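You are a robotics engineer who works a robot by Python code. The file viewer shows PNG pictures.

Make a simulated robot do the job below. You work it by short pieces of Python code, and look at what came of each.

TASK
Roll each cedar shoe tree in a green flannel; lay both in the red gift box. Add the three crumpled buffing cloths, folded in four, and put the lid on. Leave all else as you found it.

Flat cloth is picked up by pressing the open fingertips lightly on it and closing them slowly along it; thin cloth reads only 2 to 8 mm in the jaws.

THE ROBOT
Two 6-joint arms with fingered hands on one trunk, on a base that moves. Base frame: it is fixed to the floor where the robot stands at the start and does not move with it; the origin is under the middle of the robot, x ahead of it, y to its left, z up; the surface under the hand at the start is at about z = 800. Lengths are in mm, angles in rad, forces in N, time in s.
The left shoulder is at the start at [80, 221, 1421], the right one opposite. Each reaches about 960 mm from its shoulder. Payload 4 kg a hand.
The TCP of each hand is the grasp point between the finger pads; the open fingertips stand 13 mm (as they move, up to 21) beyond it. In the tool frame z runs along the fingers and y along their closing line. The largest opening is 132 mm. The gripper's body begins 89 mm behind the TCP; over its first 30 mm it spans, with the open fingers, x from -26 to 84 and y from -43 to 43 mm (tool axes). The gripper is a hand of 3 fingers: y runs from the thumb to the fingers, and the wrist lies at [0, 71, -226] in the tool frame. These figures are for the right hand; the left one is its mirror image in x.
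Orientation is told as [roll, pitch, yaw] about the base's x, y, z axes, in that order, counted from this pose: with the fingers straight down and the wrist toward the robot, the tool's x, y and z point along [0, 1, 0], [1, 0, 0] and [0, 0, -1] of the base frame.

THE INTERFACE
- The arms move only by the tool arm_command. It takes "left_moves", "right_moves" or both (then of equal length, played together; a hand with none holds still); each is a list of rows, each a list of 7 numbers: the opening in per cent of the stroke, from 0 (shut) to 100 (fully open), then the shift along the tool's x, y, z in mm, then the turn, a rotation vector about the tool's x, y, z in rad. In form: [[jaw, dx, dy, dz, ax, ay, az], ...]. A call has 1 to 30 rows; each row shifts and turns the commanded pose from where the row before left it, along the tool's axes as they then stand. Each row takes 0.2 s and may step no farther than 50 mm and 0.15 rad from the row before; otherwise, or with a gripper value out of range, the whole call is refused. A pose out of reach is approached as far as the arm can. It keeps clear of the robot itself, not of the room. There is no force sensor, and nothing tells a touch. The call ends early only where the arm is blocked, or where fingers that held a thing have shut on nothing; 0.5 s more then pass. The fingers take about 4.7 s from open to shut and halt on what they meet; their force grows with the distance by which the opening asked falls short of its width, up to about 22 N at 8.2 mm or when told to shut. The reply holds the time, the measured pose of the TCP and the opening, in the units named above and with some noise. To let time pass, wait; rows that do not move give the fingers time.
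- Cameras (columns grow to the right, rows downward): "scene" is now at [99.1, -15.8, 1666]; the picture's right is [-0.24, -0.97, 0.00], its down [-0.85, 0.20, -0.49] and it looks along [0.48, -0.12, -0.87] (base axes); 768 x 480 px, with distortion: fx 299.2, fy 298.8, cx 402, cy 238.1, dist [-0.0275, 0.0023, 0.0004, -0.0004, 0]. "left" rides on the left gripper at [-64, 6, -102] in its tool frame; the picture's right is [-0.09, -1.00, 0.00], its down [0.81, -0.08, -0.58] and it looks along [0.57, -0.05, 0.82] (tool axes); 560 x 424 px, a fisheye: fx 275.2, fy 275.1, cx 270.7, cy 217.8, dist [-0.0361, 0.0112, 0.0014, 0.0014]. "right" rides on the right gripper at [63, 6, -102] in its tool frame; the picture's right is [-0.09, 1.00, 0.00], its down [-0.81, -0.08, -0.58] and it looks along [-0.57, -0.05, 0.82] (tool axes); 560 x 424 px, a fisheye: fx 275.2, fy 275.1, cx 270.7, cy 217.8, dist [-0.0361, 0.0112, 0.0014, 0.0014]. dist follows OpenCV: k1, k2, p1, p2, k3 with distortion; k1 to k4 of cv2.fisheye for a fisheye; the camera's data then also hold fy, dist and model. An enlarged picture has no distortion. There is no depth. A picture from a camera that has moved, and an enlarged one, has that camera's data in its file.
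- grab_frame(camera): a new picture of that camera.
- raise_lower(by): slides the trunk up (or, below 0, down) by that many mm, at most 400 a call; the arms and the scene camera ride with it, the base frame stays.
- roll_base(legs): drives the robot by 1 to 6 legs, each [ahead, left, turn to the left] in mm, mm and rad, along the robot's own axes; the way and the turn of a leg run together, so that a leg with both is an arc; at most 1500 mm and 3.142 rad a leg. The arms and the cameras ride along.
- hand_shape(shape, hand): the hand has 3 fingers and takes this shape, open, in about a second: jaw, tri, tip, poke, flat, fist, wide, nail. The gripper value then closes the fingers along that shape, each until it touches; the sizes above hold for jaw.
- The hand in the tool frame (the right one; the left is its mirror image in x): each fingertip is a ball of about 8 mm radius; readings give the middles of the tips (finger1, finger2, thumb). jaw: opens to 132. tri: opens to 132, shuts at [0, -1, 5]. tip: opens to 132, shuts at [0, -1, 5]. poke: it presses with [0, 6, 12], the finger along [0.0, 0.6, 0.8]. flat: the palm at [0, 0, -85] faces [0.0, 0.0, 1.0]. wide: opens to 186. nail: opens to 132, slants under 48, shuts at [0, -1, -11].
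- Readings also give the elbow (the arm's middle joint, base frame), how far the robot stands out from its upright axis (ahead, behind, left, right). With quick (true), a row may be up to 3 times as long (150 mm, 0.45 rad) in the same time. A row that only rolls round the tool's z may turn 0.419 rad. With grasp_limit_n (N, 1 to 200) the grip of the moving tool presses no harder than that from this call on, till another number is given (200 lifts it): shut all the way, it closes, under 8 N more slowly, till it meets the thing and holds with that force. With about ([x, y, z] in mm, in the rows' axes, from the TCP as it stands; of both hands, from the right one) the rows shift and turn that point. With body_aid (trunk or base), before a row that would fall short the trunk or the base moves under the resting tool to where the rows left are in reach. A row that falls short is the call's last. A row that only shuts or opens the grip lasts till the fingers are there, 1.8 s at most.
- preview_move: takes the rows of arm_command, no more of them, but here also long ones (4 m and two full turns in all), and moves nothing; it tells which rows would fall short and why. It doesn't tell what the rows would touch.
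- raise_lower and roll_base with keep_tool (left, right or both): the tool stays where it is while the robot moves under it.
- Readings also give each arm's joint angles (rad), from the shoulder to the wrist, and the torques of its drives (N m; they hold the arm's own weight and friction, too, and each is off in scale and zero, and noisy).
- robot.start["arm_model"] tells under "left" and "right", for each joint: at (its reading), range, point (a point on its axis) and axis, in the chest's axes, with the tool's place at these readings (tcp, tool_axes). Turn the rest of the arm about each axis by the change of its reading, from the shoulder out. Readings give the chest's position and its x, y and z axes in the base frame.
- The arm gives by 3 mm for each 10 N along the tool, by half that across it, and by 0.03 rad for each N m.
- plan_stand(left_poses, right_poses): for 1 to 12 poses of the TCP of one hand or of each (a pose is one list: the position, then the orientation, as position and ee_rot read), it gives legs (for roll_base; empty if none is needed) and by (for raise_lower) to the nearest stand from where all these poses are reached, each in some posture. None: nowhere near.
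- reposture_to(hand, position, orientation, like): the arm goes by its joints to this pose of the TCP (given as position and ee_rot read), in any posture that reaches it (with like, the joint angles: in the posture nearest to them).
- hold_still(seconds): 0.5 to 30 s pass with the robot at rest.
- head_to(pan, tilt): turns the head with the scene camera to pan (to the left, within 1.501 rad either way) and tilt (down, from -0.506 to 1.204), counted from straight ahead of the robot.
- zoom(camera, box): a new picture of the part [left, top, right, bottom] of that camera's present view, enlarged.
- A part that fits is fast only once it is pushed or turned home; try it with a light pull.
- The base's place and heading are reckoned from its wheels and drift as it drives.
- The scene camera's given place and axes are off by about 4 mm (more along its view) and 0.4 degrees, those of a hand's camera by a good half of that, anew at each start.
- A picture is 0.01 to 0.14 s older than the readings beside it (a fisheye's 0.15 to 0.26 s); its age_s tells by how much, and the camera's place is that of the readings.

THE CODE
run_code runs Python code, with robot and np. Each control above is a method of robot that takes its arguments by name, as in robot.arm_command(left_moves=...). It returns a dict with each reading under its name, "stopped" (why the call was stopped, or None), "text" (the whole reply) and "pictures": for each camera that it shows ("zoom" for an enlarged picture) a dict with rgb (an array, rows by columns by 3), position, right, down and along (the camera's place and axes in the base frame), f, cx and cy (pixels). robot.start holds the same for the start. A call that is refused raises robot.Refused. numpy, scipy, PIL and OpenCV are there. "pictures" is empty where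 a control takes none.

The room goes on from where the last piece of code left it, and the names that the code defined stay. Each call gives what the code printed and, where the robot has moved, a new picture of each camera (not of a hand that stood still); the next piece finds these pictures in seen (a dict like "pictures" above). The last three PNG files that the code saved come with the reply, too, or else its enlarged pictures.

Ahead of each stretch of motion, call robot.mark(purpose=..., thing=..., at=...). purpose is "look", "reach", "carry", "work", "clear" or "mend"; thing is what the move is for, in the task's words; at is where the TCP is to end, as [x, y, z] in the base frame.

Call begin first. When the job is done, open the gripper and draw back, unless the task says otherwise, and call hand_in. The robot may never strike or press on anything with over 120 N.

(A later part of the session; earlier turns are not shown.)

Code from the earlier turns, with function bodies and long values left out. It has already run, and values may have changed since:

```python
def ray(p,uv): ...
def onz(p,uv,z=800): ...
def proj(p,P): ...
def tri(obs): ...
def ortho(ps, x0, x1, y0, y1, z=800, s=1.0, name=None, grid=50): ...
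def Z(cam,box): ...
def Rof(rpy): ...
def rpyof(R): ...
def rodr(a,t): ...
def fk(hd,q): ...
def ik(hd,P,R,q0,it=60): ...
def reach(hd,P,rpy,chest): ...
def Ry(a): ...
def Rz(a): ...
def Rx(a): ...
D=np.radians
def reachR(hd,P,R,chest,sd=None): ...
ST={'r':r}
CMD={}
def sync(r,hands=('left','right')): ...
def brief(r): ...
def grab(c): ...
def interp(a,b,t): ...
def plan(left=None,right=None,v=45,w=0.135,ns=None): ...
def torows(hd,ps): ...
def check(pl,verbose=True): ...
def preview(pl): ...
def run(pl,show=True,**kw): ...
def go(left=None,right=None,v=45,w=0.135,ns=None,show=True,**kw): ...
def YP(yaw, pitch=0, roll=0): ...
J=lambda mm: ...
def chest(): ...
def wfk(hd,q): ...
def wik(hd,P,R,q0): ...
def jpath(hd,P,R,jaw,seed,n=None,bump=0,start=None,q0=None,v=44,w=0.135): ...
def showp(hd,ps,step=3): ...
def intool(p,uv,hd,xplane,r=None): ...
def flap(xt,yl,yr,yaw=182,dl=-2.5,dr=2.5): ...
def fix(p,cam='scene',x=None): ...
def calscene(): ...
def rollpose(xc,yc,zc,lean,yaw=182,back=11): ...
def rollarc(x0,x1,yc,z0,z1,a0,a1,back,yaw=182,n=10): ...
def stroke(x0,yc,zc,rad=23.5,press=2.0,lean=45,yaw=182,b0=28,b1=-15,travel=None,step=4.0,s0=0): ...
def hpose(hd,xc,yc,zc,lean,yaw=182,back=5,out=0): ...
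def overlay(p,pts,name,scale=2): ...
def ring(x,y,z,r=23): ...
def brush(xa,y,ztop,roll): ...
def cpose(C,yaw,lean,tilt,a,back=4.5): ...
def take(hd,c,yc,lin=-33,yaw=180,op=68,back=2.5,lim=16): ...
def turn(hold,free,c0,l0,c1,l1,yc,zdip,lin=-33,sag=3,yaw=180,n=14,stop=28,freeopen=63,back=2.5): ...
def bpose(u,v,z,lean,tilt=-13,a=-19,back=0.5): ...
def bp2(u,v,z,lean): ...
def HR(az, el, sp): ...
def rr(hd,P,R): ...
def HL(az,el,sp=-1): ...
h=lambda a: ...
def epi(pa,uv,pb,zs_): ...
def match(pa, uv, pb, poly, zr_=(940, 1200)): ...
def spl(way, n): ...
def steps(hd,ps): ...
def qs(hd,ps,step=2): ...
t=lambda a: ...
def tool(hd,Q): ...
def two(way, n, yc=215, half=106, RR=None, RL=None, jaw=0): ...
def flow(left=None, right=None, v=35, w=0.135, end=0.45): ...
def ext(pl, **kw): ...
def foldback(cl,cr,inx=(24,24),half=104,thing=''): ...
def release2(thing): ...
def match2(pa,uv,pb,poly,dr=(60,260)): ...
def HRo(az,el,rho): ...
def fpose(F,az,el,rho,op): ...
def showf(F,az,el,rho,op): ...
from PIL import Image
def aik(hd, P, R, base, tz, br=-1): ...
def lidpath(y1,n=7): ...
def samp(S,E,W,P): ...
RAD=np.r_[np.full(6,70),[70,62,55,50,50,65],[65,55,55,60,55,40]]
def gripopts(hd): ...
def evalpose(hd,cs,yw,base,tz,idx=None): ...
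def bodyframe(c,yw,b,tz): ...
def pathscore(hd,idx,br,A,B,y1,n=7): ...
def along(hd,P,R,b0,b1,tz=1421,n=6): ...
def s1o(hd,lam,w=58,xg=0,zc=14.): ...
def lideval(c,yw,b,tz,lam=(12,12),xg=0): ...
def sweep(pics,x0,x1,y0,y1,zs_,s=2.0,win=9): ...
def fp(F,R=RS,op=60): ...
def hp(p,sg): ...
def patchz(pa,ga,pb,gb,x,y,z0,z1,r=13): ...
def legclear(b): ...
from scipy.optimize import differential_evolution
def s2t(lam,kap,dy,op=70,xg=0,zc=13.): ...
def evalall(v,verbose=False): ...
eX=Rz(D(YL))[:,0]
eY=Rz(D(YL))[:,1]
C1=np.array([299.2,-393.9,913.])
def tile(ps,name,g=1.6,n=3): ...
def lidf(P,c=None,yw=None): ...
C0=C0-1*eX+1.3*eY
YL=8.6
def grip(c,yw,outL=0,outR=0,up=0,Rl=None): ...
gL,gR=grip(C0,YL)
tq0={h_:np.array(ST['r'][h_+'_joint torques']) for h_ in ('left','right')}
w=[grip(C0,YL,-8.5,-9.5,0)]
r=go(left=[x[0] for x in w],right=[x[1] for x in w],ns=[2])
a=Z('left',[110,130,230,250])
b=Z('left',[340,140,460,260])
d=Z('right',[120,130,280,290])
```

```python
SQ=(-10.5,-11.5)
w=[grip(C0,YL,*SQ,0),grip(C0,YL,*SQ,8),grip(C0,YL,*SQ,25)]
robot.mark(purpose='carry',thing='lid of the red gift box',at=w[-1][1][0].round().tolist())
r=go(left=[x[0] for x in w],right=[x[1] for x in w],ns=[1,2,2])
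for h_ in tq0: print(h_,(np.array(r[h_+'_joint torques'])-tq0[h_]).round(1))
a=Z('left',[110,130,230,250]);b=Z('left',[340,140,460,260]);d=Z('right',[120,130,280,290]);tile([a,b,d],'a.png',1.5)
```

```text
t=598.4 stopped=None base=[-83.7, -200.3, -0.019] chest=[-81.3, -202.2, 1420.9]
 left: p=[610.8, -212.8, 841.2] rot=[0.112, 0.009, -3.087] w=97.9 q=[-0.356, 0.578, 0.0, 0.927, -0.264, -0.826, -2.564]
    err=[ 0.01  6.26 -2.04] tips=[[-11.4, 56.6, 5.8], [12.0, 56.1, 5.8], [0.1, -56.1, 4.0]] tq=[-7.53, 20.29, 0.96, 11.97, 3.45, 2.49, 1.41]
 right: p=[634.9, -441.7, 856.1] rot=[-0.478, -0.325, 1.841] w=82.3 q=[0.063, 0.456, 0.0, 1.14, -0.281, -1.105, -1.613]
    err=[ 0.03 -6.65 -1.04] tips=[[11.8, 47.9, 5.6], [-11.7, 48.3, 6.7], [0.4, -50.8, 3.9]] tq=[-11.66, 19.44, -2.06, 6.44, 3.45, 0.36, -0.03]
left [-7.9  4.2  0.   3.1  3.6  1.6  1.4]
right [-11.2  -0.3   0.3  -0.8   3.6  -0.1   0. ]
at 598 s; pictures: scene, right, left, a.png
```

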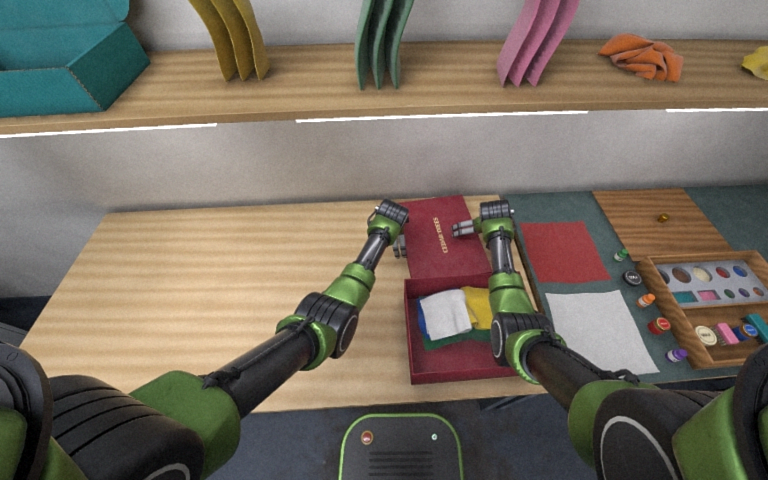

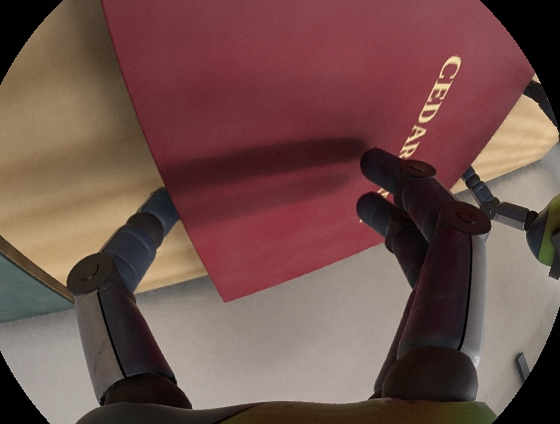

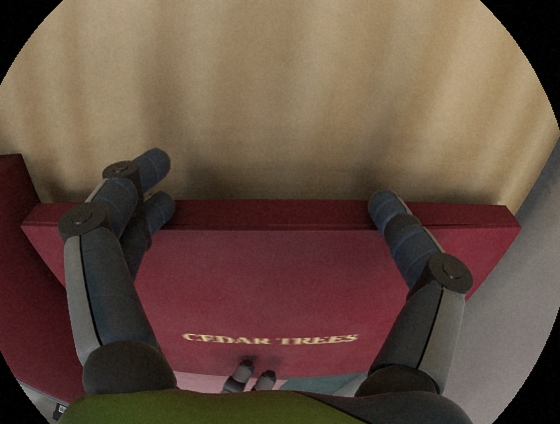

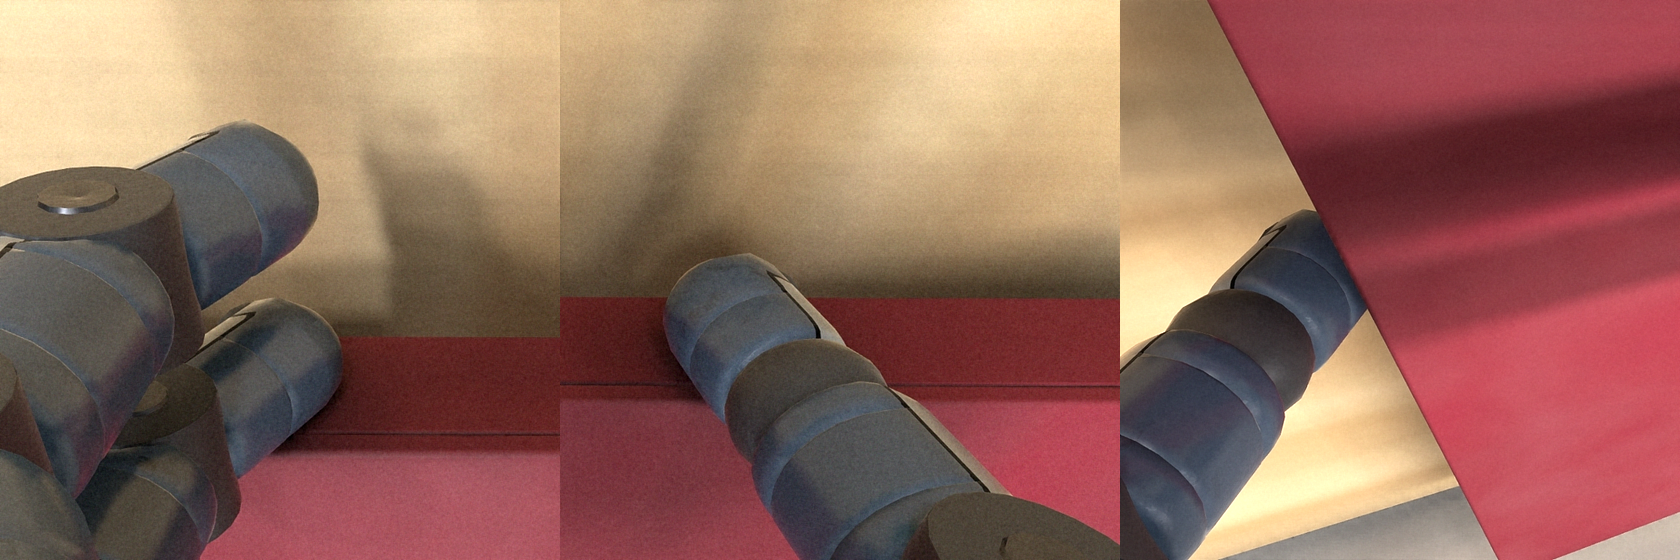

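```python
before={h_:(np.array(ST['r'][h_+'_position']),CMD[h_][0].copy()) for h_ in CMD}
ch0=np.array(ST['r']['chest position'])
r=robot.raise_lower(by=114);ST['r']=r
dz=np.array(r['chest position'])-ch0;print(dz,r['stopped'])
for h_ in CMD: CMD[h_][0]=CMD[h_][0]+[0,0,dz[2]]
brief(r)
a=Z('left',[110,130,230,250]);b=Z('left',[340,140,460,260]);d=Z('right',[120,130,280,290]);tile([a,b,d],'a.png',1.5)
```

```text
[  0.8  -0.2 113.6] None
t=600.5 stopped=None base=[-83.7, -200.3, -0.019] chest=[-80.5, -202.4, 1534.5]
 left: p=[611.5, -212.6, 954.8] rot=[0.112, 0.009, -3.089] w=97.9 q=[-0.356, 0.578, 0.0, 0.929, -0.262, -0.826, -2.566]
    err=[ 0.71  6.46 -2.04] tips=[[-11.4, 56.6, 5.8], [12.0, 56.1, 5.8], [0.1, -56.1, 4.0]] tq=[-7.75, 19.84, 0.95, 12.27, 3.59, 2.53, 1.43]
 right: p=[635.3, -442.8, 969.6] rot=[-0.478, -0.325, 1.841] w=80.3 q=[0.065, 0.454, 0.0, 1.14, -0.281, -1.105, -1.614]
    err=[ 0.43 -7.75 -1.14] tips=[[11.8, 47.9, 5.6], [-11.7, 48.3, 6.7], [0.3, -48.8, 4.5]] tq=[-11.49, 18.0, -2.5, 6.74, 3.57, 0.23, -0.12]
at 601 s; pictures: scene, right, left, a.png
```

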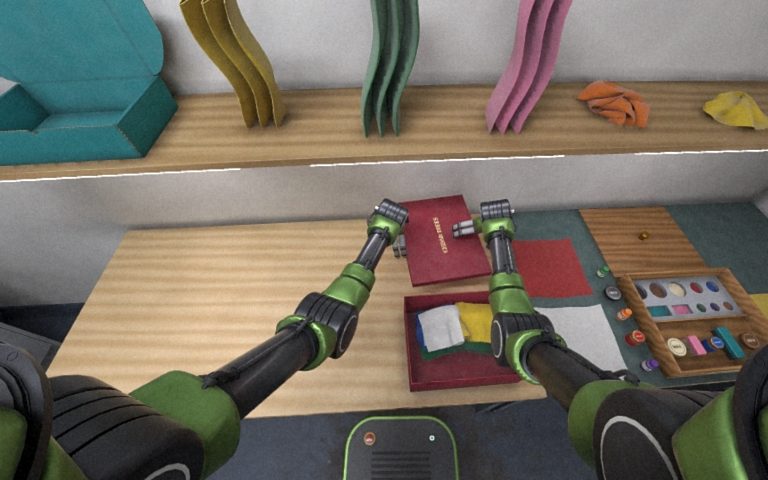

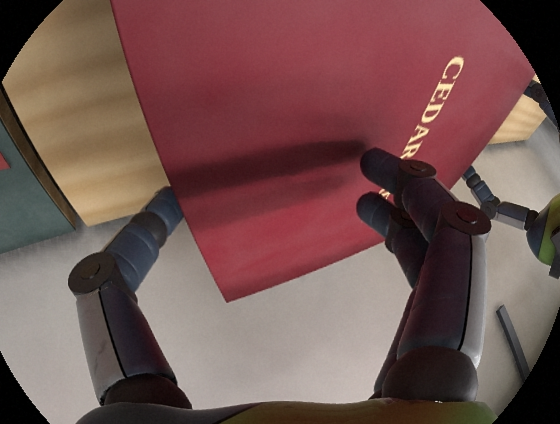

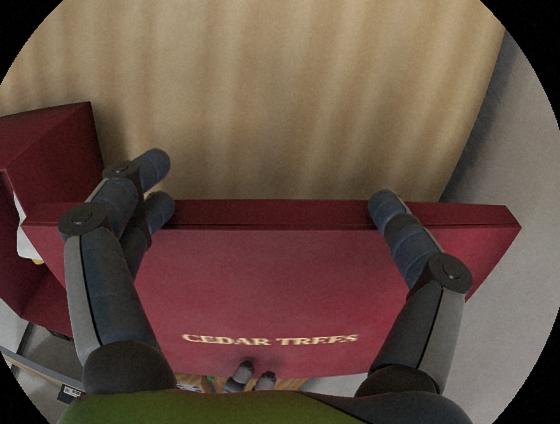

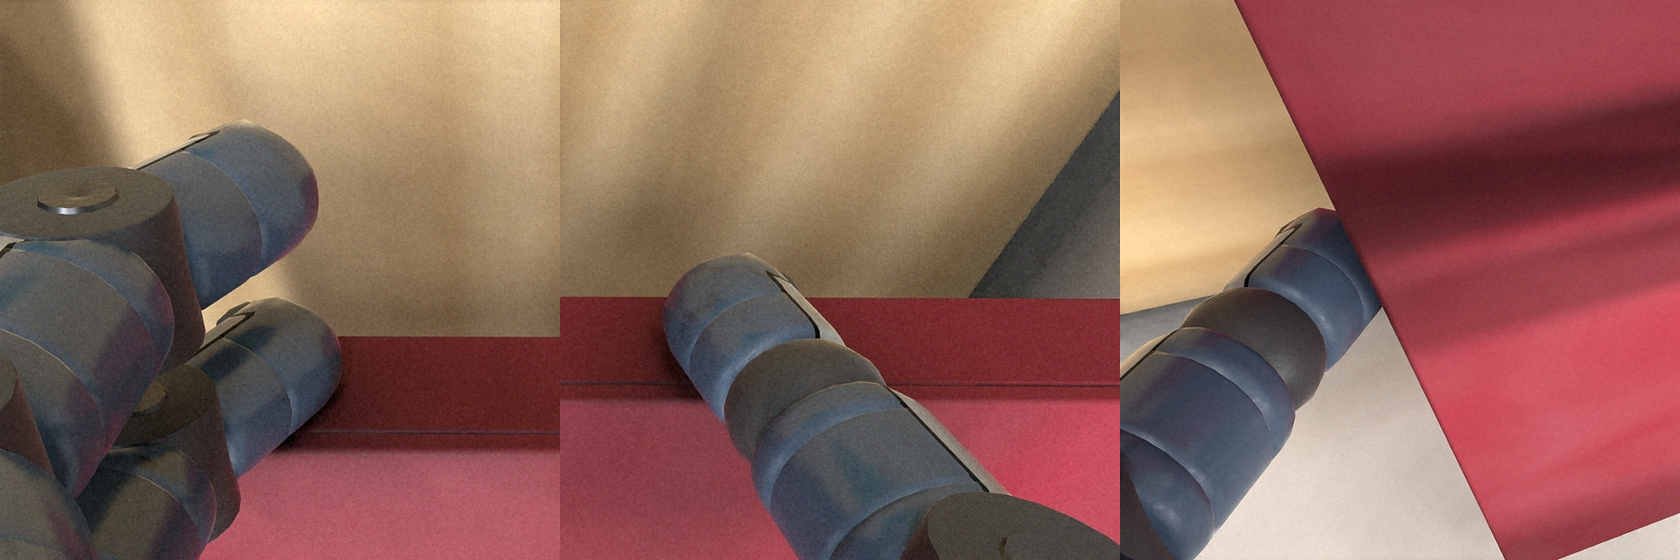

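```python
def pathq(cs,yws,base,tz):
    G=[grip(c,y,*SQ,0) for c,y in zip(cs,yws)];M=[];pts=[];Q=[]
    for k,hd in enumerate(('left','right')):
        P=np.array([g[k][0] for g in G]);R=np.array([g[k][1] for g in G])
        q,mg,S,E,W=aik(hd,P,R,base,np.full(len(P),tz));M.append(min(mg.min(),np.abs(q[:,5]).min()-0.1));pts.append(samp(S,E,W,P));Q.append(q)
    cl=(np.linalg.norm(pts[0][:,:,None]-pts[1][:,None],axis=3)-RAD[:,None]-RAD[None]).min()
    return M,cl,Q
TZ=1534.5;YB=92.67
def fB(v,verbose=False):
    M,cl,Q=pathq([C1+[0,0,55],C1+[0,0,-3]],[YB,YB],(v[0],v[1],D(v[2])),TZ)
    if verbose: print(np.round(M,2),round(cl),round(legclear(v)),Q[0].round(2),Q[1].round(2))
    return -(min(min(M),cl/250,legclear(v)/200,0.32)-(np.hypot(v[0]+84,v[1]+200)+4*abs(v[2]+1.1))/4000)
o=differential_evolution(fB,[(-260,-120),(-740,-500),(-2,25)],seed=1,maxiter=40,popsize=10,polish=False);print(o.x,o.fun);fB(o.x,True)
fB([-140,-650,3],True);fB([-145,-650,8],True)
```

```text
[-157.48 -678.     12.64] -0.182678314011464
[0.32 0.32] 79 64 [[-0.32 -0.31 -0.    2.11 -0.72 -1.68 -1.62]
 [-0.32 -0.31 -0.    1.95 -0.72 -1.56 -1.5 ]] [[-0.49  0.56  0.    1.05  0.13 -1.07 -2.39]
 [-0.49  0.6   0.    0.81  0.15 -0.87 -2.43]]
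[0.28 0.26] 73 64 [[-0.27 -0.45 -0.    2.22 -0.73 -1.73 -1.5 ]
 [-0.27 -0.45 -0.    2.05 -0.72 -1.6  -1.38]] [[-0.63  0.58  0.    1.01  0.15 -1.06 -2.43]
 [-0.63  0.63  0.    0.75  0.17 -0.85 -2.47]]
[0.26 0.39] 73 58 [[-0.36 -0.38 -0.    2.17 -0.74 -1.75 -1.52]
 [-0.36 -0.38 -0.    2.   -0.72 -1.62 -1.4 ]] [[-0.54  0.53  0.    1.1   0.15 -1.09 -2.42]
 [-0.54  0.56  0.    0.88  0.16 -0.9  -2.46]]
at 601 s; pictures: none, as the robot has not moved
```

```python
B_=np.array([-145,-655,D(6)]);b=ST['r']['robot x, y, heading']
rel=Rz(-B_[2])@np.r_[C1[:2]-B_[:2],0];cE=np.r_[b[:2],968]+Rz(b[2])@rel;yE=YB-np.degrees(B_[2])+np.degrees(b[2]);print(cE,yE)
cS=C0+[0,0,138.6]
def lidrows(cs,yws,sq=None):
    G=[grip(c,y,*(sq or SQ),0) for c,y in zip(cs,yws)]
    return {'left':[list(g[0]) for g in G],'right':[list(g[1]) for g in G]}
c1=cS+[0,1,26]
N=27;tt=np.arange(1,N+1)/N;vv=np.minimum(1,np.minimum(tt,1.03-tt+1/N)*5);ss=np.cumsum(vv)/vv.sum()
cs=[c1+(cE-c1)*s_ for s_ in ss];yws=[YL+(yE-YL)*s_ for s_ in ss]
M,cl,Q=pathq(cs,yws,(b[0],b[1],b[2]),TZ);print(M,cl,np.abs(np.diff(Q[0],axis=0)).max(),np.abs(np.diff(Q[1],axis=0)).max())
p1=lidrows([cS+(c1-cS)*f for f in (0.3,0.7,1)],[YL]*3);p2=lidrows(cs,yws)
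print(np.abs(np.array(torows('left',p1['left']))).max(0))
robot.mark(purpose='carry',thing='lid of the red gift box',at=p2['right'][-1][0].round().tolist())
r=run(p1)
preview(p2)
```

```text
[389.33   3.99 968.  ] 85.58138018925143
[np.float64(0.2818904834309073), np.float64(0.5784489731758349)] 74.09651211900459 0.09000955906816044 0.04085111293816723
[75.11  0.86  0.15 10.37  0.    0.    0.  ]
t=601.6 stopped=None base=[-83.7, -200.3, -0.019] chest=[-81.1, -202.2, 1534.6]
 left: p=[610.9, -211.3, 981.7] rot=[0.11, 0.011, -3.088] w=97.9 q=[-0.354, 0.56, 0.0, 1.033, -0.244, -0.913, -2.595]
    err=[ 0.11  6.76 -1.14] tips=[[-11.4, 56.6, 5.8], [12.0, 56.1, 5.8], [0.1, -56.1, 4.0]] tq=[-8.27, 20.09, 1.0, 12.17, 3.9, 2.55, 1.51]
 right: p=[635.0, -441.4, 995.7] rot=[-0.48, -0.325, 1.841] w=80.3 q=[0.061, 0.449, 0.0, 1.223, -0.272, -1.18, -1.634]
    err=[ 0.13 -7.35 -1.04] tips=[[11.8, 47.9, 5.6], [-11.7, 48.3, 6.7], [0.3, -48.8, 4.5]] tq=[-12.18, 19.26, -2.1, 7.11, 3.92, 0.23, -0.11]
every row is in reach
left fingertips at the last pose, as now bent (base frame): [[234.0, -38.0, 978.0], [258.0, -42.0, 981.0], [266.0, 71.0, 983.0]]
right fingertips at the last pose, as now bent (base frame): [[423.0, -21.0, 1006.0], [425.0, 0.0, 1016.0], [516.0, -6.0, 980.0]]
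at 602 s; pictures: scene, right, left
```

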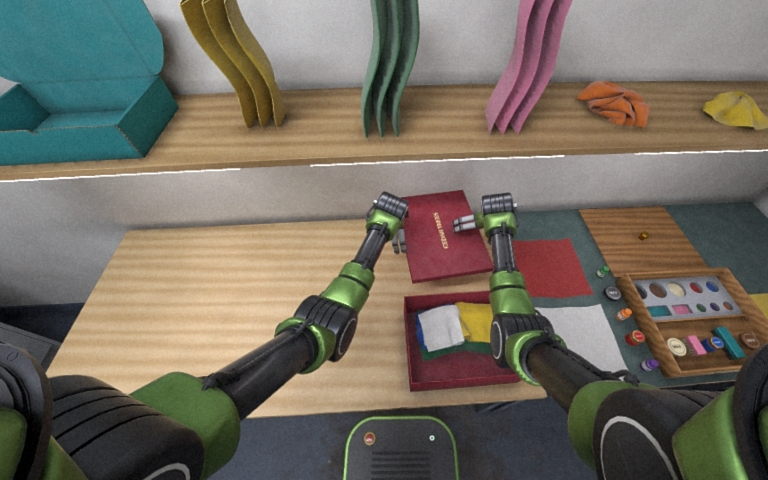

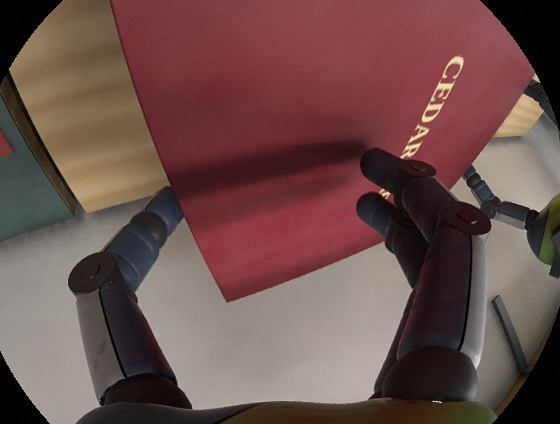

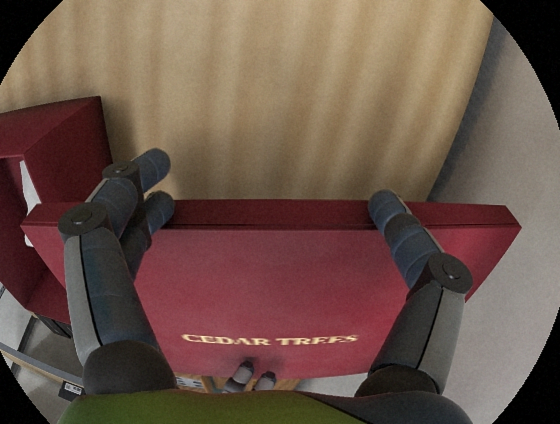

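```python
r=run(p2)
a=Z('left',[110,130,230,250]);b=Z('left',[340,140,460,260]);d=Z('right',[120,130,280,290]);tile([a,b,d],'a.png',1.5)
```

```text
t=607.5 stopped=None base=[-83.7, -200.3, -0.019] chest=[-83.4, -199.7, 1534.6]
 left: p=[249.6, 18.3, 985.0] rot=[0.11, 0.012, -1.745] w=98.3 q=[-0.298, -0.422, 0.0, 2.196, -0.73, -1.73, -1.529]
    err=[-5.64  3.33 -1.24] tips=[[-11.4, 56.6, 5.8], [12.0, 56.1, 5.8], [0.1, -56.1, 4.0]] tq=[-0.67, 9.51, 1.02, 13.0, -1.2, 3.87, 1.51]
 right: p=[479.0, -10.2, 1002.8] rot=[-0.478, -0.321, -3.1] w=80.3 q=[-0.579, 0.565, 0.0, 1.052, 0.124, -1.07, -2.409]
    err=[7.9  0.03 2.66] tips=[[11.8, 47.9, 5.6], [-11.7, 48.3, 6.7], [0.3, -48.8, 4.5]] tq=[-8.9, 14.07, -2.34, 3.33, 2.85, -2.8, -0.1]
at 607 s; pictures: scene, right, left, a.png
```

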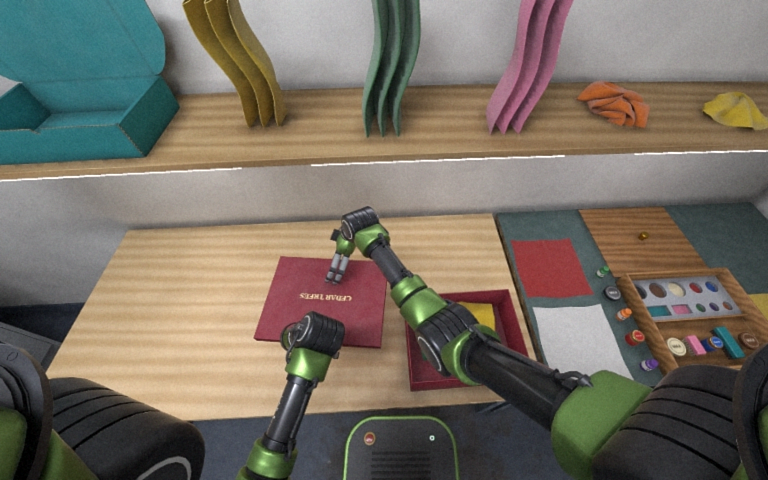

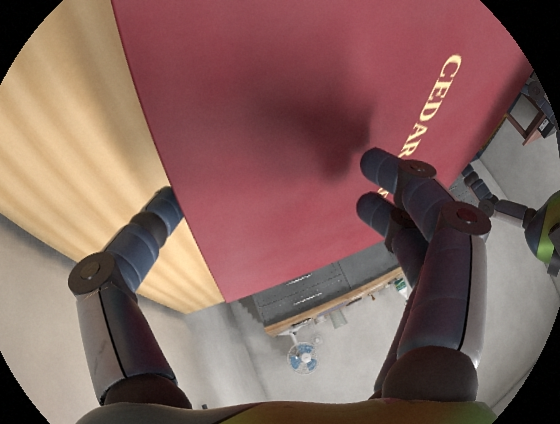

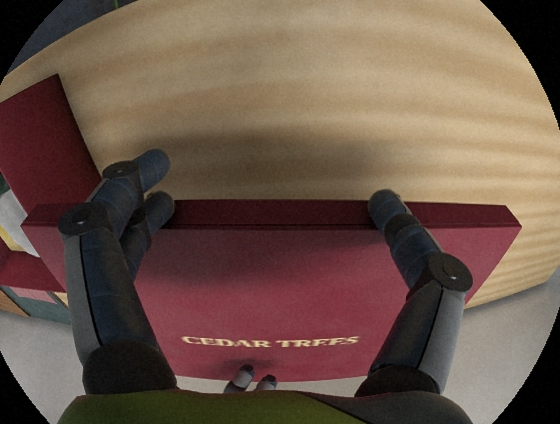

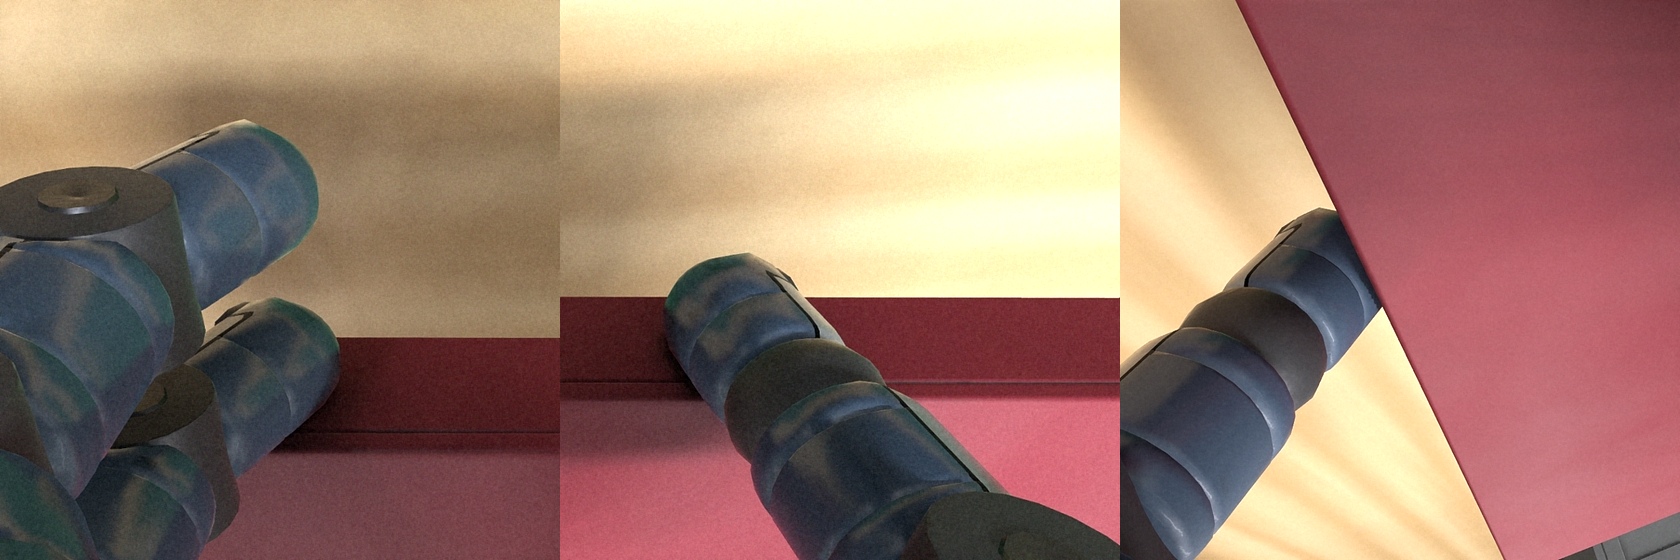

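```python
b0=np.array(ST['r']['robot x, y, heading']);th=B_[2]-b0[2]
dd=(Rz(-b0[2])@np.r_[B_[:2]-b0[:2],0])[:2]
Aa=lambda t:np.array([[np.sin(t),-(1-np.cos(t))],[1-np.cos(t),np.sin(t)]])/t
leg=np.linalg.solve(Aa(th),dd);print(leg,th)
print([round(legclear((*(b0[:2]+Rz(b0[2])[:2,:2]@(Aa(th*f)@leg*f)),np.degrees(b0[2]+th*f)))) for f in np.linspace(0.05,1,8)])
robot.mark(purpose='carry',thing='lid of the red gift box',at=grip(C1+[0,0,55],YB,*SQ,0)[1][0].round().tolist())
r=robot.roll_base(legs=[[float(leg[0]),float(leg[1]),float(th)]]);ST['r']=r;print(r['stopped'])
b1=np.array(r['robot x, y, heading']);Rb=Rz(b1[2]-b0[2])
mv=lambda P:Rb@(P-np.r_[b0[:2],0])+np.r_[b1[:2],0]
for h_ in CMD: CMD[h_][0]=mv(CMD[h_][0]);CMD[h_][1]=Rb@CMD[h_][1]
cN=mv(cE);yN=yE+np.degrees(b1[2]-b0[2]);print(cN,yN)
brief(r)
zs=Z('scene',[230,230,430,400])
```

```text
[ -80.78 -451.94] 0.12371975511965978
[119, 80, 52, 42, 47, 56, 59, 63]
None
[ 301.29 -390.54  968.  ] 92.34228217179515
t=610.4 stopped=None base=[-144.4, -649.1, 0.099] chest=[-142.9, -646.4, 1534.6]
 left: p=[162.9, -392.7, 984.4] rot=[0.11, 0.01, -1.63] w=98.3 q=[-0.298, -0.422, 0.0, 2.196, -0.73, -1.73, -1.529]
    err=[-3.94  2.73 -1.84] tips=[[-11.4, 56.6, 5.8], [12.0, 56.1, 5.8], [0.1, -56.1, 4.0]] tq=[-0.37, 9.19, 0.9, 13.75, -1.06, 4.1, 1.62]
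 right: p=[394.4, -395.0, 1002.6] rot=[-0.476, -0.319, -2.986] w=80.0 q=[-0.579, 0.564, 0.0, 1.054, 0.124, -1.07, -2.409]
    err=[10.24  0.03  2.46] tips=[[11.8, 47.9, 5.6], [-11.7, 48.3, 6.7], [0.3, -48.8, 4.5]] tq=[-9.8, 12.82, -2.23, 3.54, 2.86, -3.14, -0.02]
at 610 s; pictures: scene, right, left, 796_zoom.png
```

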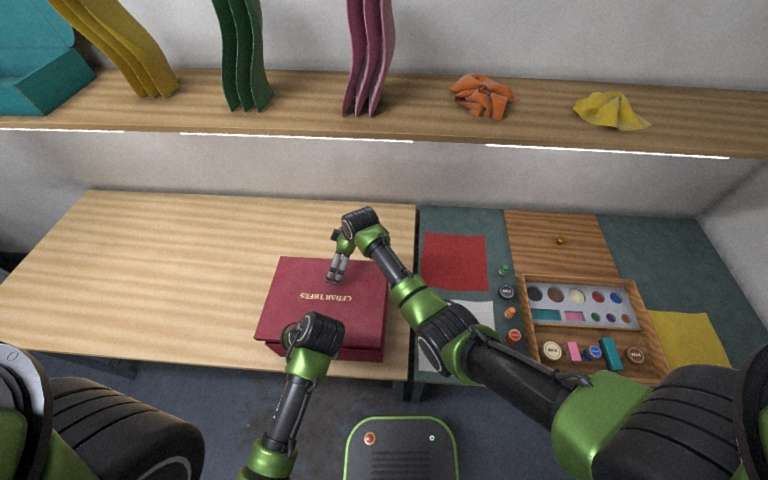

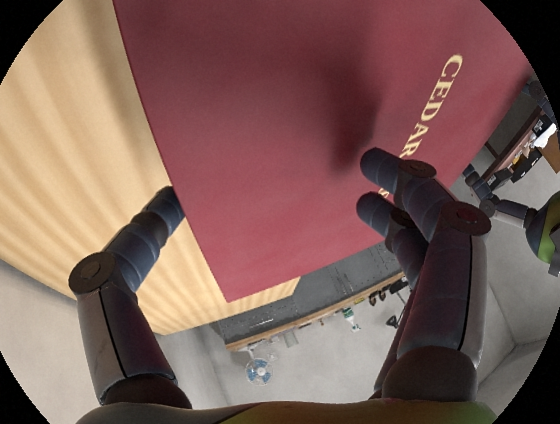

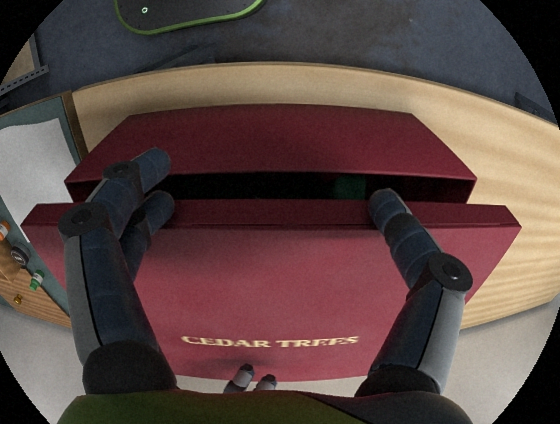

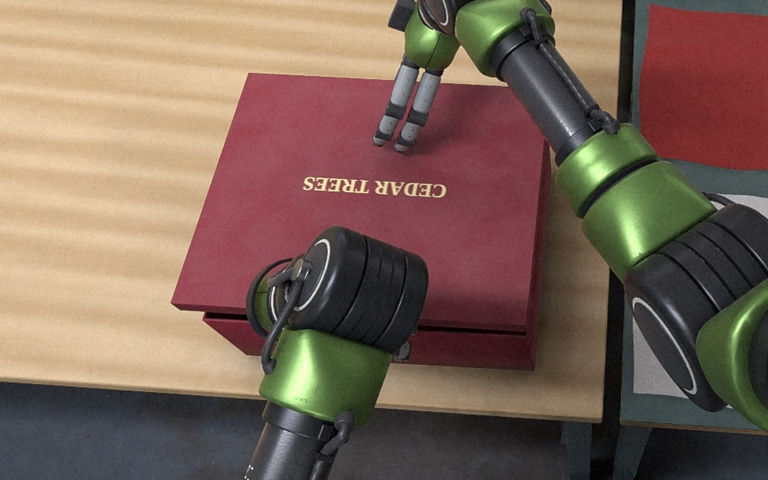

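```python
a=Z('left',[10,150,110,250]);b=Z('left',[440,150,540,250]);c=Z('left',[230,150,330,250])
tile([a,c,b],'a.png',1.9)
s1=Z('scene',[245,322,295,362]);s2=Z('scene',[355,330,405,370])
Image.fromarray(np.clip(np.hstack([s1['rgb'],s2['rgb']])*1.5,0,255).astype(np.uint8)).save('b.png')
```

```text
at 610 s; pictures: a.png, b.png
```

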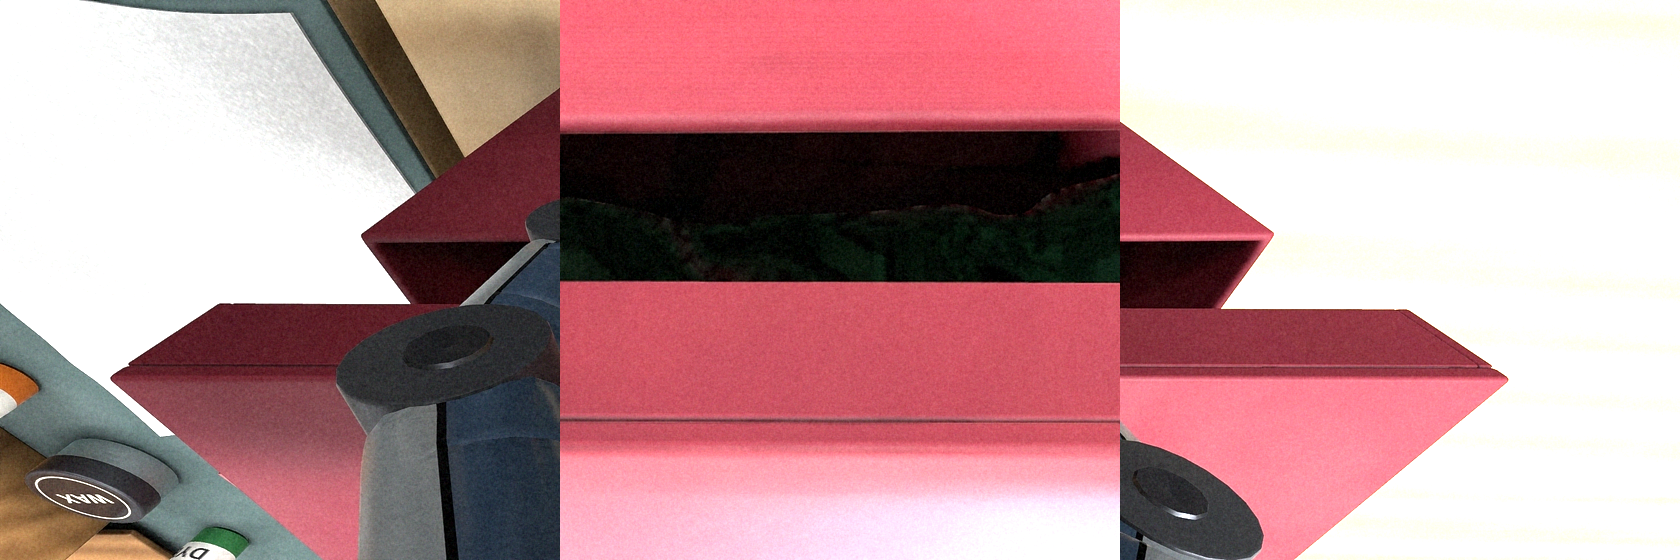

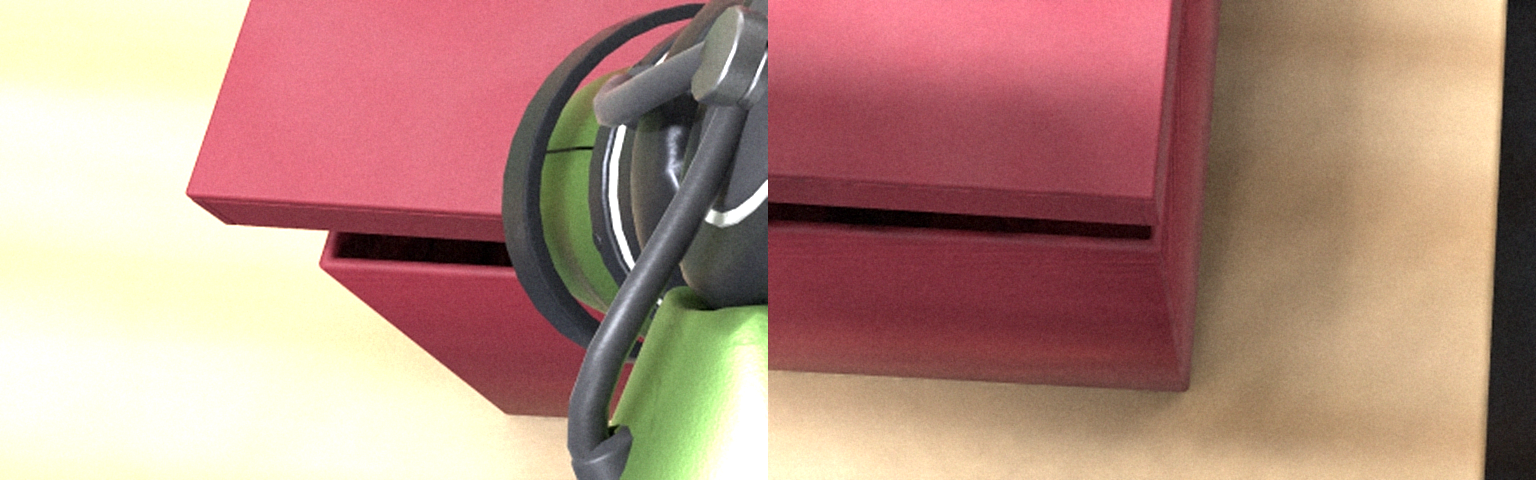

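```python
f1,f2=fix(s1),fix(s2)
obs={'boxNR':((a,(361,236)),(f2,(393,246))),'boxNL':((b,(154,234)),(f1,(319,265))),'botNR':((a,(219,303)),(f2,(390,226))),'botNL':((b,(289,310)),(f1,(226,224))),'topNR':((a,(110,378)),(f2,(386,199))),'topNL':((b,(389,380)),(f1,(186,194)))}
zl_=968-1.5
for k,(o1,o2) in obs.items():
    z={'box':933,'bot':zl_,'top':zl_+23}[k[:3]]
    X=tri([o1,o2]);print(k,'tri',X[0].round(1),X[1],'left',onz(*o1,z).round(1),'scene',onz(*o2,z).round(1))
print('box bottom scene',onz(f1,(506,414),800).round(1),onz(f2,(1188-768,391),800).round(1))
pl_=grab('left');print('box bottom left cam',onz(pl_,(130,115),800).round(1),onz(pl_,(412,114),800).round(1))
print('lid top FL',onz(fix(zs),(248,73),zl_+23).round(1))
print(a['position'],s1['position'])
```

```text
boxNR tri [ 186.5 -562.3  927.4] [0.2, 0.2] left [ 182.6 -556.1  933. ] scene [ 185.3 -562.7  933. ]
boxNL tri [ 169.2 -234.5  935.7] [1.3, 1.3] left [ 169.6 -230.9  933. ] scene [ 171.1 -233.8  933. ]
botNR tri [ 181.5 -564.2  963. ] [0.2, 0.2] left [ 178.5 -559.1  966.5] scene [ 180.8 -564.4  966.5]
botNL tri [ 169.5 -224.8  966.7] [0.4, 0.4] left [ 169.3 -224.4  966.5] scene [ 169.9 -224.9  966.5]
topNR tri [ 181.3 -564.5  986.4] [0.2, 0.2] left [ 178.4 -558.8  989.5] scene [ 180.3 -564.8  989.5]
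topNL tri [ 169.5 -224.8  989.5] [0.3, 0.3] left [ 169.2 -224.8  989.5] scene [ 169.8 -225.   989.5]
box bottom scene [ 170.  -235.2  800. ] [ 183.9 -562.9  800. ]
box bottom left cam [ 180.9 -553.9  800. ] [ 169.1 -230.8  800. ]
lid top FL [ 428.2 -213.5  989.5]
[  87.6 -395.5 1078.9] [ -39.5 -635.6 1786.9]
at 610 s; pictures: none, as the robot has not moved
```

```python
ZO={'left':0.,'right':0.}
def lidto(c,y,n,zo=None,sq=None):
    global cN,yN,ZO,SQ
    zo=zo or ZO;sq=sq or SQ;pl={'left':[],'right':[]}
    for i in range(1,n+1):
        f=i/n;g=grip(cN+(c-cN)*f,yN+(y-yN)*f,SQ[0]+(sq[0]-SQ[0])*f,SQ[1]+(sq[1]-SQ[1])*f,0)
        for k,h_ in enumerate(('left','right')):
            pl[h_].append([g[k][0]+[0,0,ZO[h_]+(zo[h_]-ZO[h_])*f],g[k][1],g[k][2]])
    r=run(pl);cN,yN,ZO,SQ=np.array(c,float),y,dict(zo),tuple(sq);return r
g=grip(cN,yN,*SQ,0);print(g[0][0]-CMD['left'][0],g[1][0]-CMD['right'][0])
c=cN+Rz(D(2.4))@np.array([-2.8,-0.7,0]);c[2]=941
robot.mark(purpose='carry',thing='lid of the red gift box',at=grip(c,yN,*SQ,0)[1][0].round().tolist())
r=lidto(c,yN+0.7,5,zo={'left':0.5,'right':-2.5})
a=Z('left',[0,165,80,245]);b=Z('left',[465,165,545,245]);c_=Z('left',[240,165,320,245])
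tile([a,c_,b],'a.png',1.6)
s1=Z('scene',[245,322,295,362]);s2=Z('scene',[355,330,405,370]);s3=Z('scene',[262,245,312,285])
Image.fromarray(np.clip(np.hstack([s1['rgb'],s2['rgb']])*1.4,0,255).astype(np.uint8)).save('b.png');Image.fromarray(s3['rgb']).save('c.png')
```

```text
[0. 0. 0.] [ 0. -0.  0.]
t=612.0 stopped=None base=[-144.4, -649.3, 0.099] chest=[-142.8, -649.5, 1534.6]
 left: p=[160.0, -397.1, 957.9] rot=[0.105, 0.011, -1.618] w=98.3 q=[-0.309, -0.428, 0.0, 2.122, -0.723, -1.689, -1.459]
    err=[-4.14  0.79 -1.84] tips=[[-11.4, 56.6, 5.8], [12.0, 56.1, 5.8], [0.1, -56.1, 4.0]] tq=[-0.62, 8.89, 0.98, 13.36, -1.53, 3.86, 1.6]
 right: p=[391.2, -397.0, 973.6] rot=[-0.48, -0.319, -2.967] w=80.3 q=[-0.581, 0.572, 0.0, 0.953, 0.143, -0.979, -2.442]
    err=[ 9.76 -2.16  2.96] tips=[[11.8, 47.9, 5.6], [-11.7, 48.3, 6.7], [0.3, -48.8, 4.5]] tq=[-9.37, 13.27, -2.46, 3.25, 2.41, -2.83, -0.04]
at 612 s; pictures: scene, right, left, a.png, b.png, c.png
```

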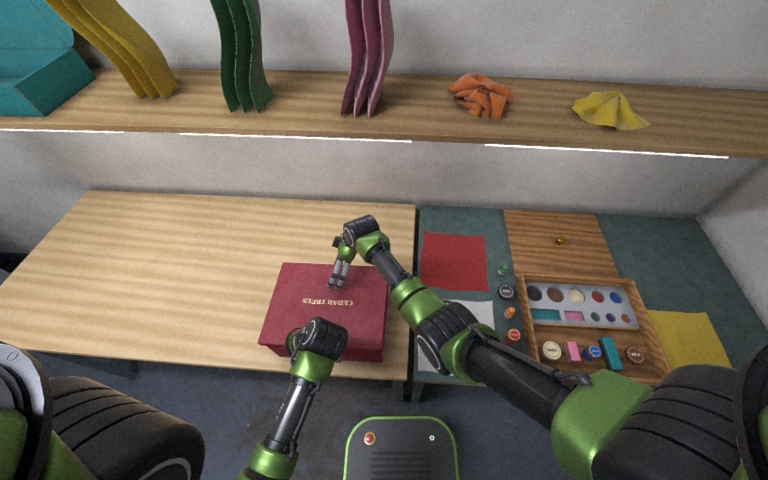

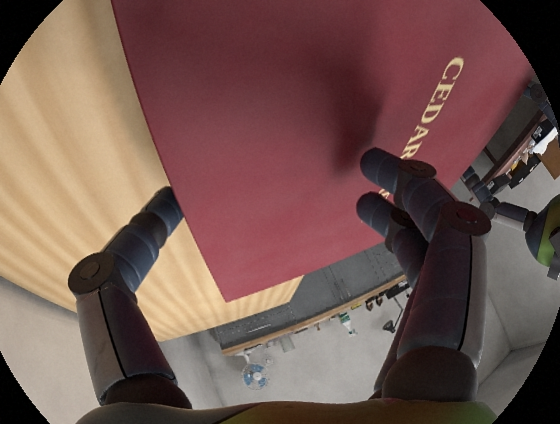

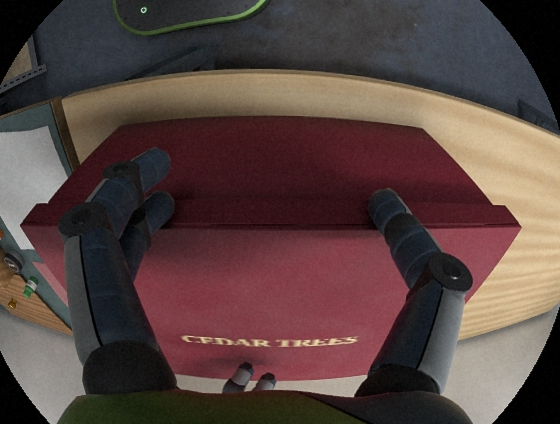

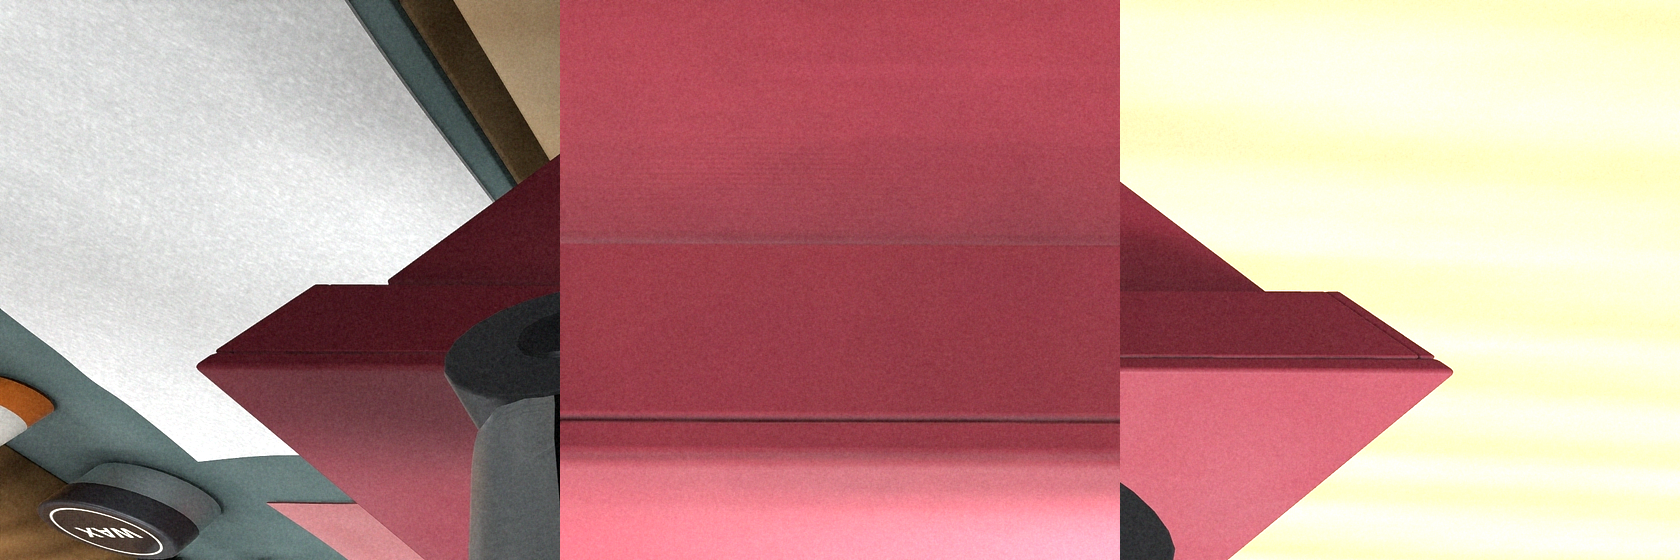

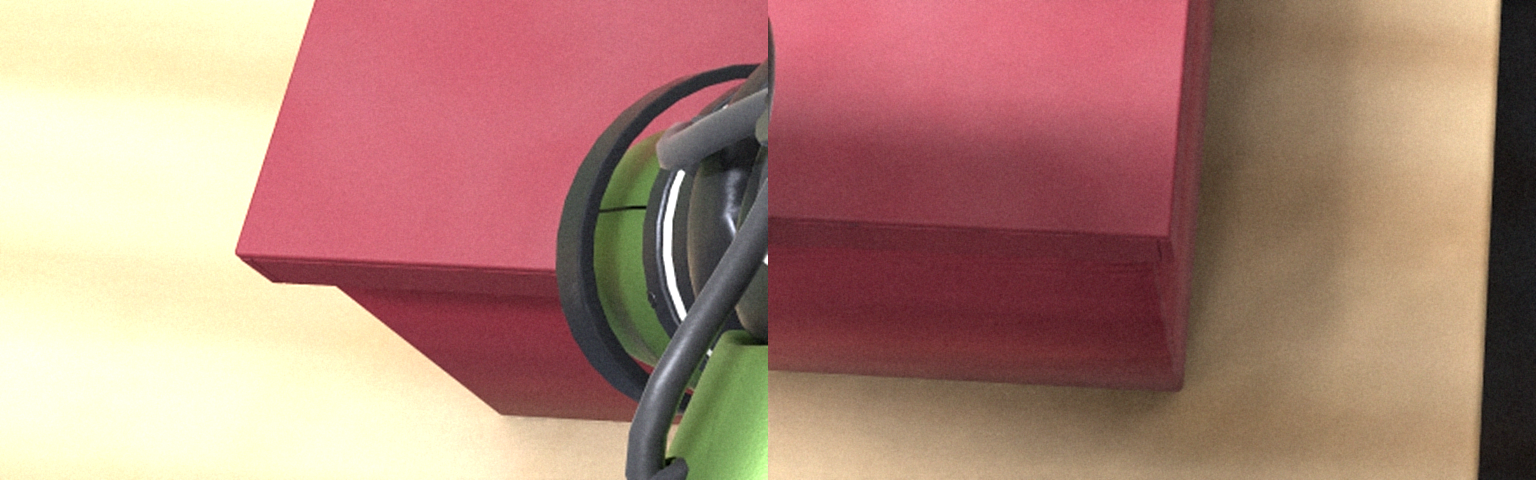

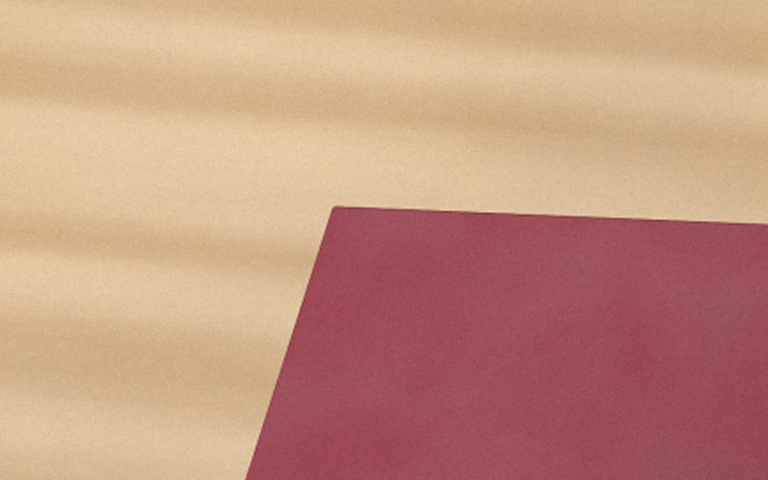

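```python
f1,f2,f3=fix(s1),fix(s2),fix(s3);zb=940.;Rb_=Rz(D(-2.4))
print('left cam NR',(Rb_@(onz(a,(316,285),zb)-onz(a,(388,282),933))).round(1),'NL',(Rb_@(onz(b,(219,292),zb)-onz(b,(146,292),932.5))).round(1))
bNL=onz(f1,(501,414),800);bNR=onz(f2,(414,391),800)
# rim minus bottom as this camera saw them a moment ago
dNL=np.array([171.1-170,-233.8+235.2,0]);dNR=np.array([185.3-183.9,-562.7+562.9,0])
print('scene NL',(Rb_@(onz(f1,(235,253),zb+23)-bNL-dNL)).round(1),'NR',(Rb_@(onz(f2,(401,236),zb+23)-bNR-dNR)).round(1),'FL',(Rb_@(onz(f3,(333,206),zb+23)-bNL-dNL)).round(1))
```

```text
left cam NR [-4.5 -4.9  7. ] NL [-5.8  4.5  7.5]
scene NL [ -6.2   4.8 163. ] NR [ -5.6  -5.8 163. ] FL [251.8   6.9 163. ]
at 612 s; pictures: none, as the robot has not moved
```

```python
robot.mark(purpose='work',thing='lid of the red gift box (put on)',at=grip(np.r_[cN[:2],913],yN,*SQ,0)[1][0].round().tolist())
r=lidto(cN+[0.6,0.3,-4],yN-0.08,1)
r=lidto(cN+[0,0,-12],yN,4)
a=Z('left',[0,165,80,245]);b=Z('left',[465,165,545,245]);c_=Z('left',[240,165,320,245])
tile([a,c_,b],'a.png',1.6)
```

```text
t=612.6 stopped=None base=[-144.4, -649.3, 0.099] chest=[-142.8, -649.4, 1534.6]
 left: p=[160.5, -396.7, 954.5] rot=[0.105, 0.012, -1.618] w=98.3 q=[-0.309, -0.426, 0.0, 2.112, -0.723, -1.682, -1.456]
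    err=[-4.23  0.7  -1.24] tips=[[-11.4, 56.6, 5.8], [12.0, 56.1, 5.8], [0.1, -56.1, 4.0]] tq=[-0.23, 9.19, 0.96, 13.36, -1.43, 3.84, 1.59]
 right: p=[391.8, -396.8, 969.3] rot=[-0.48, -0.319, -2.967] w=80.3 q=[-0.581, 0.578, 0.0, 0.934, 0.145, -0.963, -2.443]
    err=[ 9.76 -2.15  2.66] tips=[[11.8, 47.9, 5.6], [-11.7, 48.3, 6.7], [0.3, -48.8, 4.5]] tq=[-8.89, 14.07, -2.36, 3.03, 2.44, -2.83, -0.09]
t=613.9 stopped=None base=[-144.4, -649.3, 0.099] chest=[-142.9, -649.4, 1534.6]
 left: p=[161.0, -396.4, 941.9] rot=[0.106, 0.012, -1.62] w=97.9 q=[-0.307, -0.424, 0.0, 2.073, -0.721, -1.653, -1.433]
    err=[-3.73  1.   -1.84] tips=[[-11.4, 56.6, 5.8], [12.0, 56.1, 5.8], [0.1, -56.1, 4.0]] tq=[-0.32, 9.87, 0.92, 13.66, -1.4, 3.74, 1.59]
 right: p=[391.3, -397.0, 957.6] rot=[-0.48, -0.319, -2.967] w=81.9 q=[-0.581, 0.585, 0.0, 0.885, 0.148, -0.925, -2.452]
    err=[ 9.26 -2.35  2.96] tips=[[11.8, 47.9, 5.6], [-11.7, 48.3, 6.7], [-0.3, -49.3, 4.5]] tq=[-9.39, 13.75, -2.07, 2.65, 2.29, -2.84, -0.01]
at 614 s; pictures: scene, right, left, a.png
```

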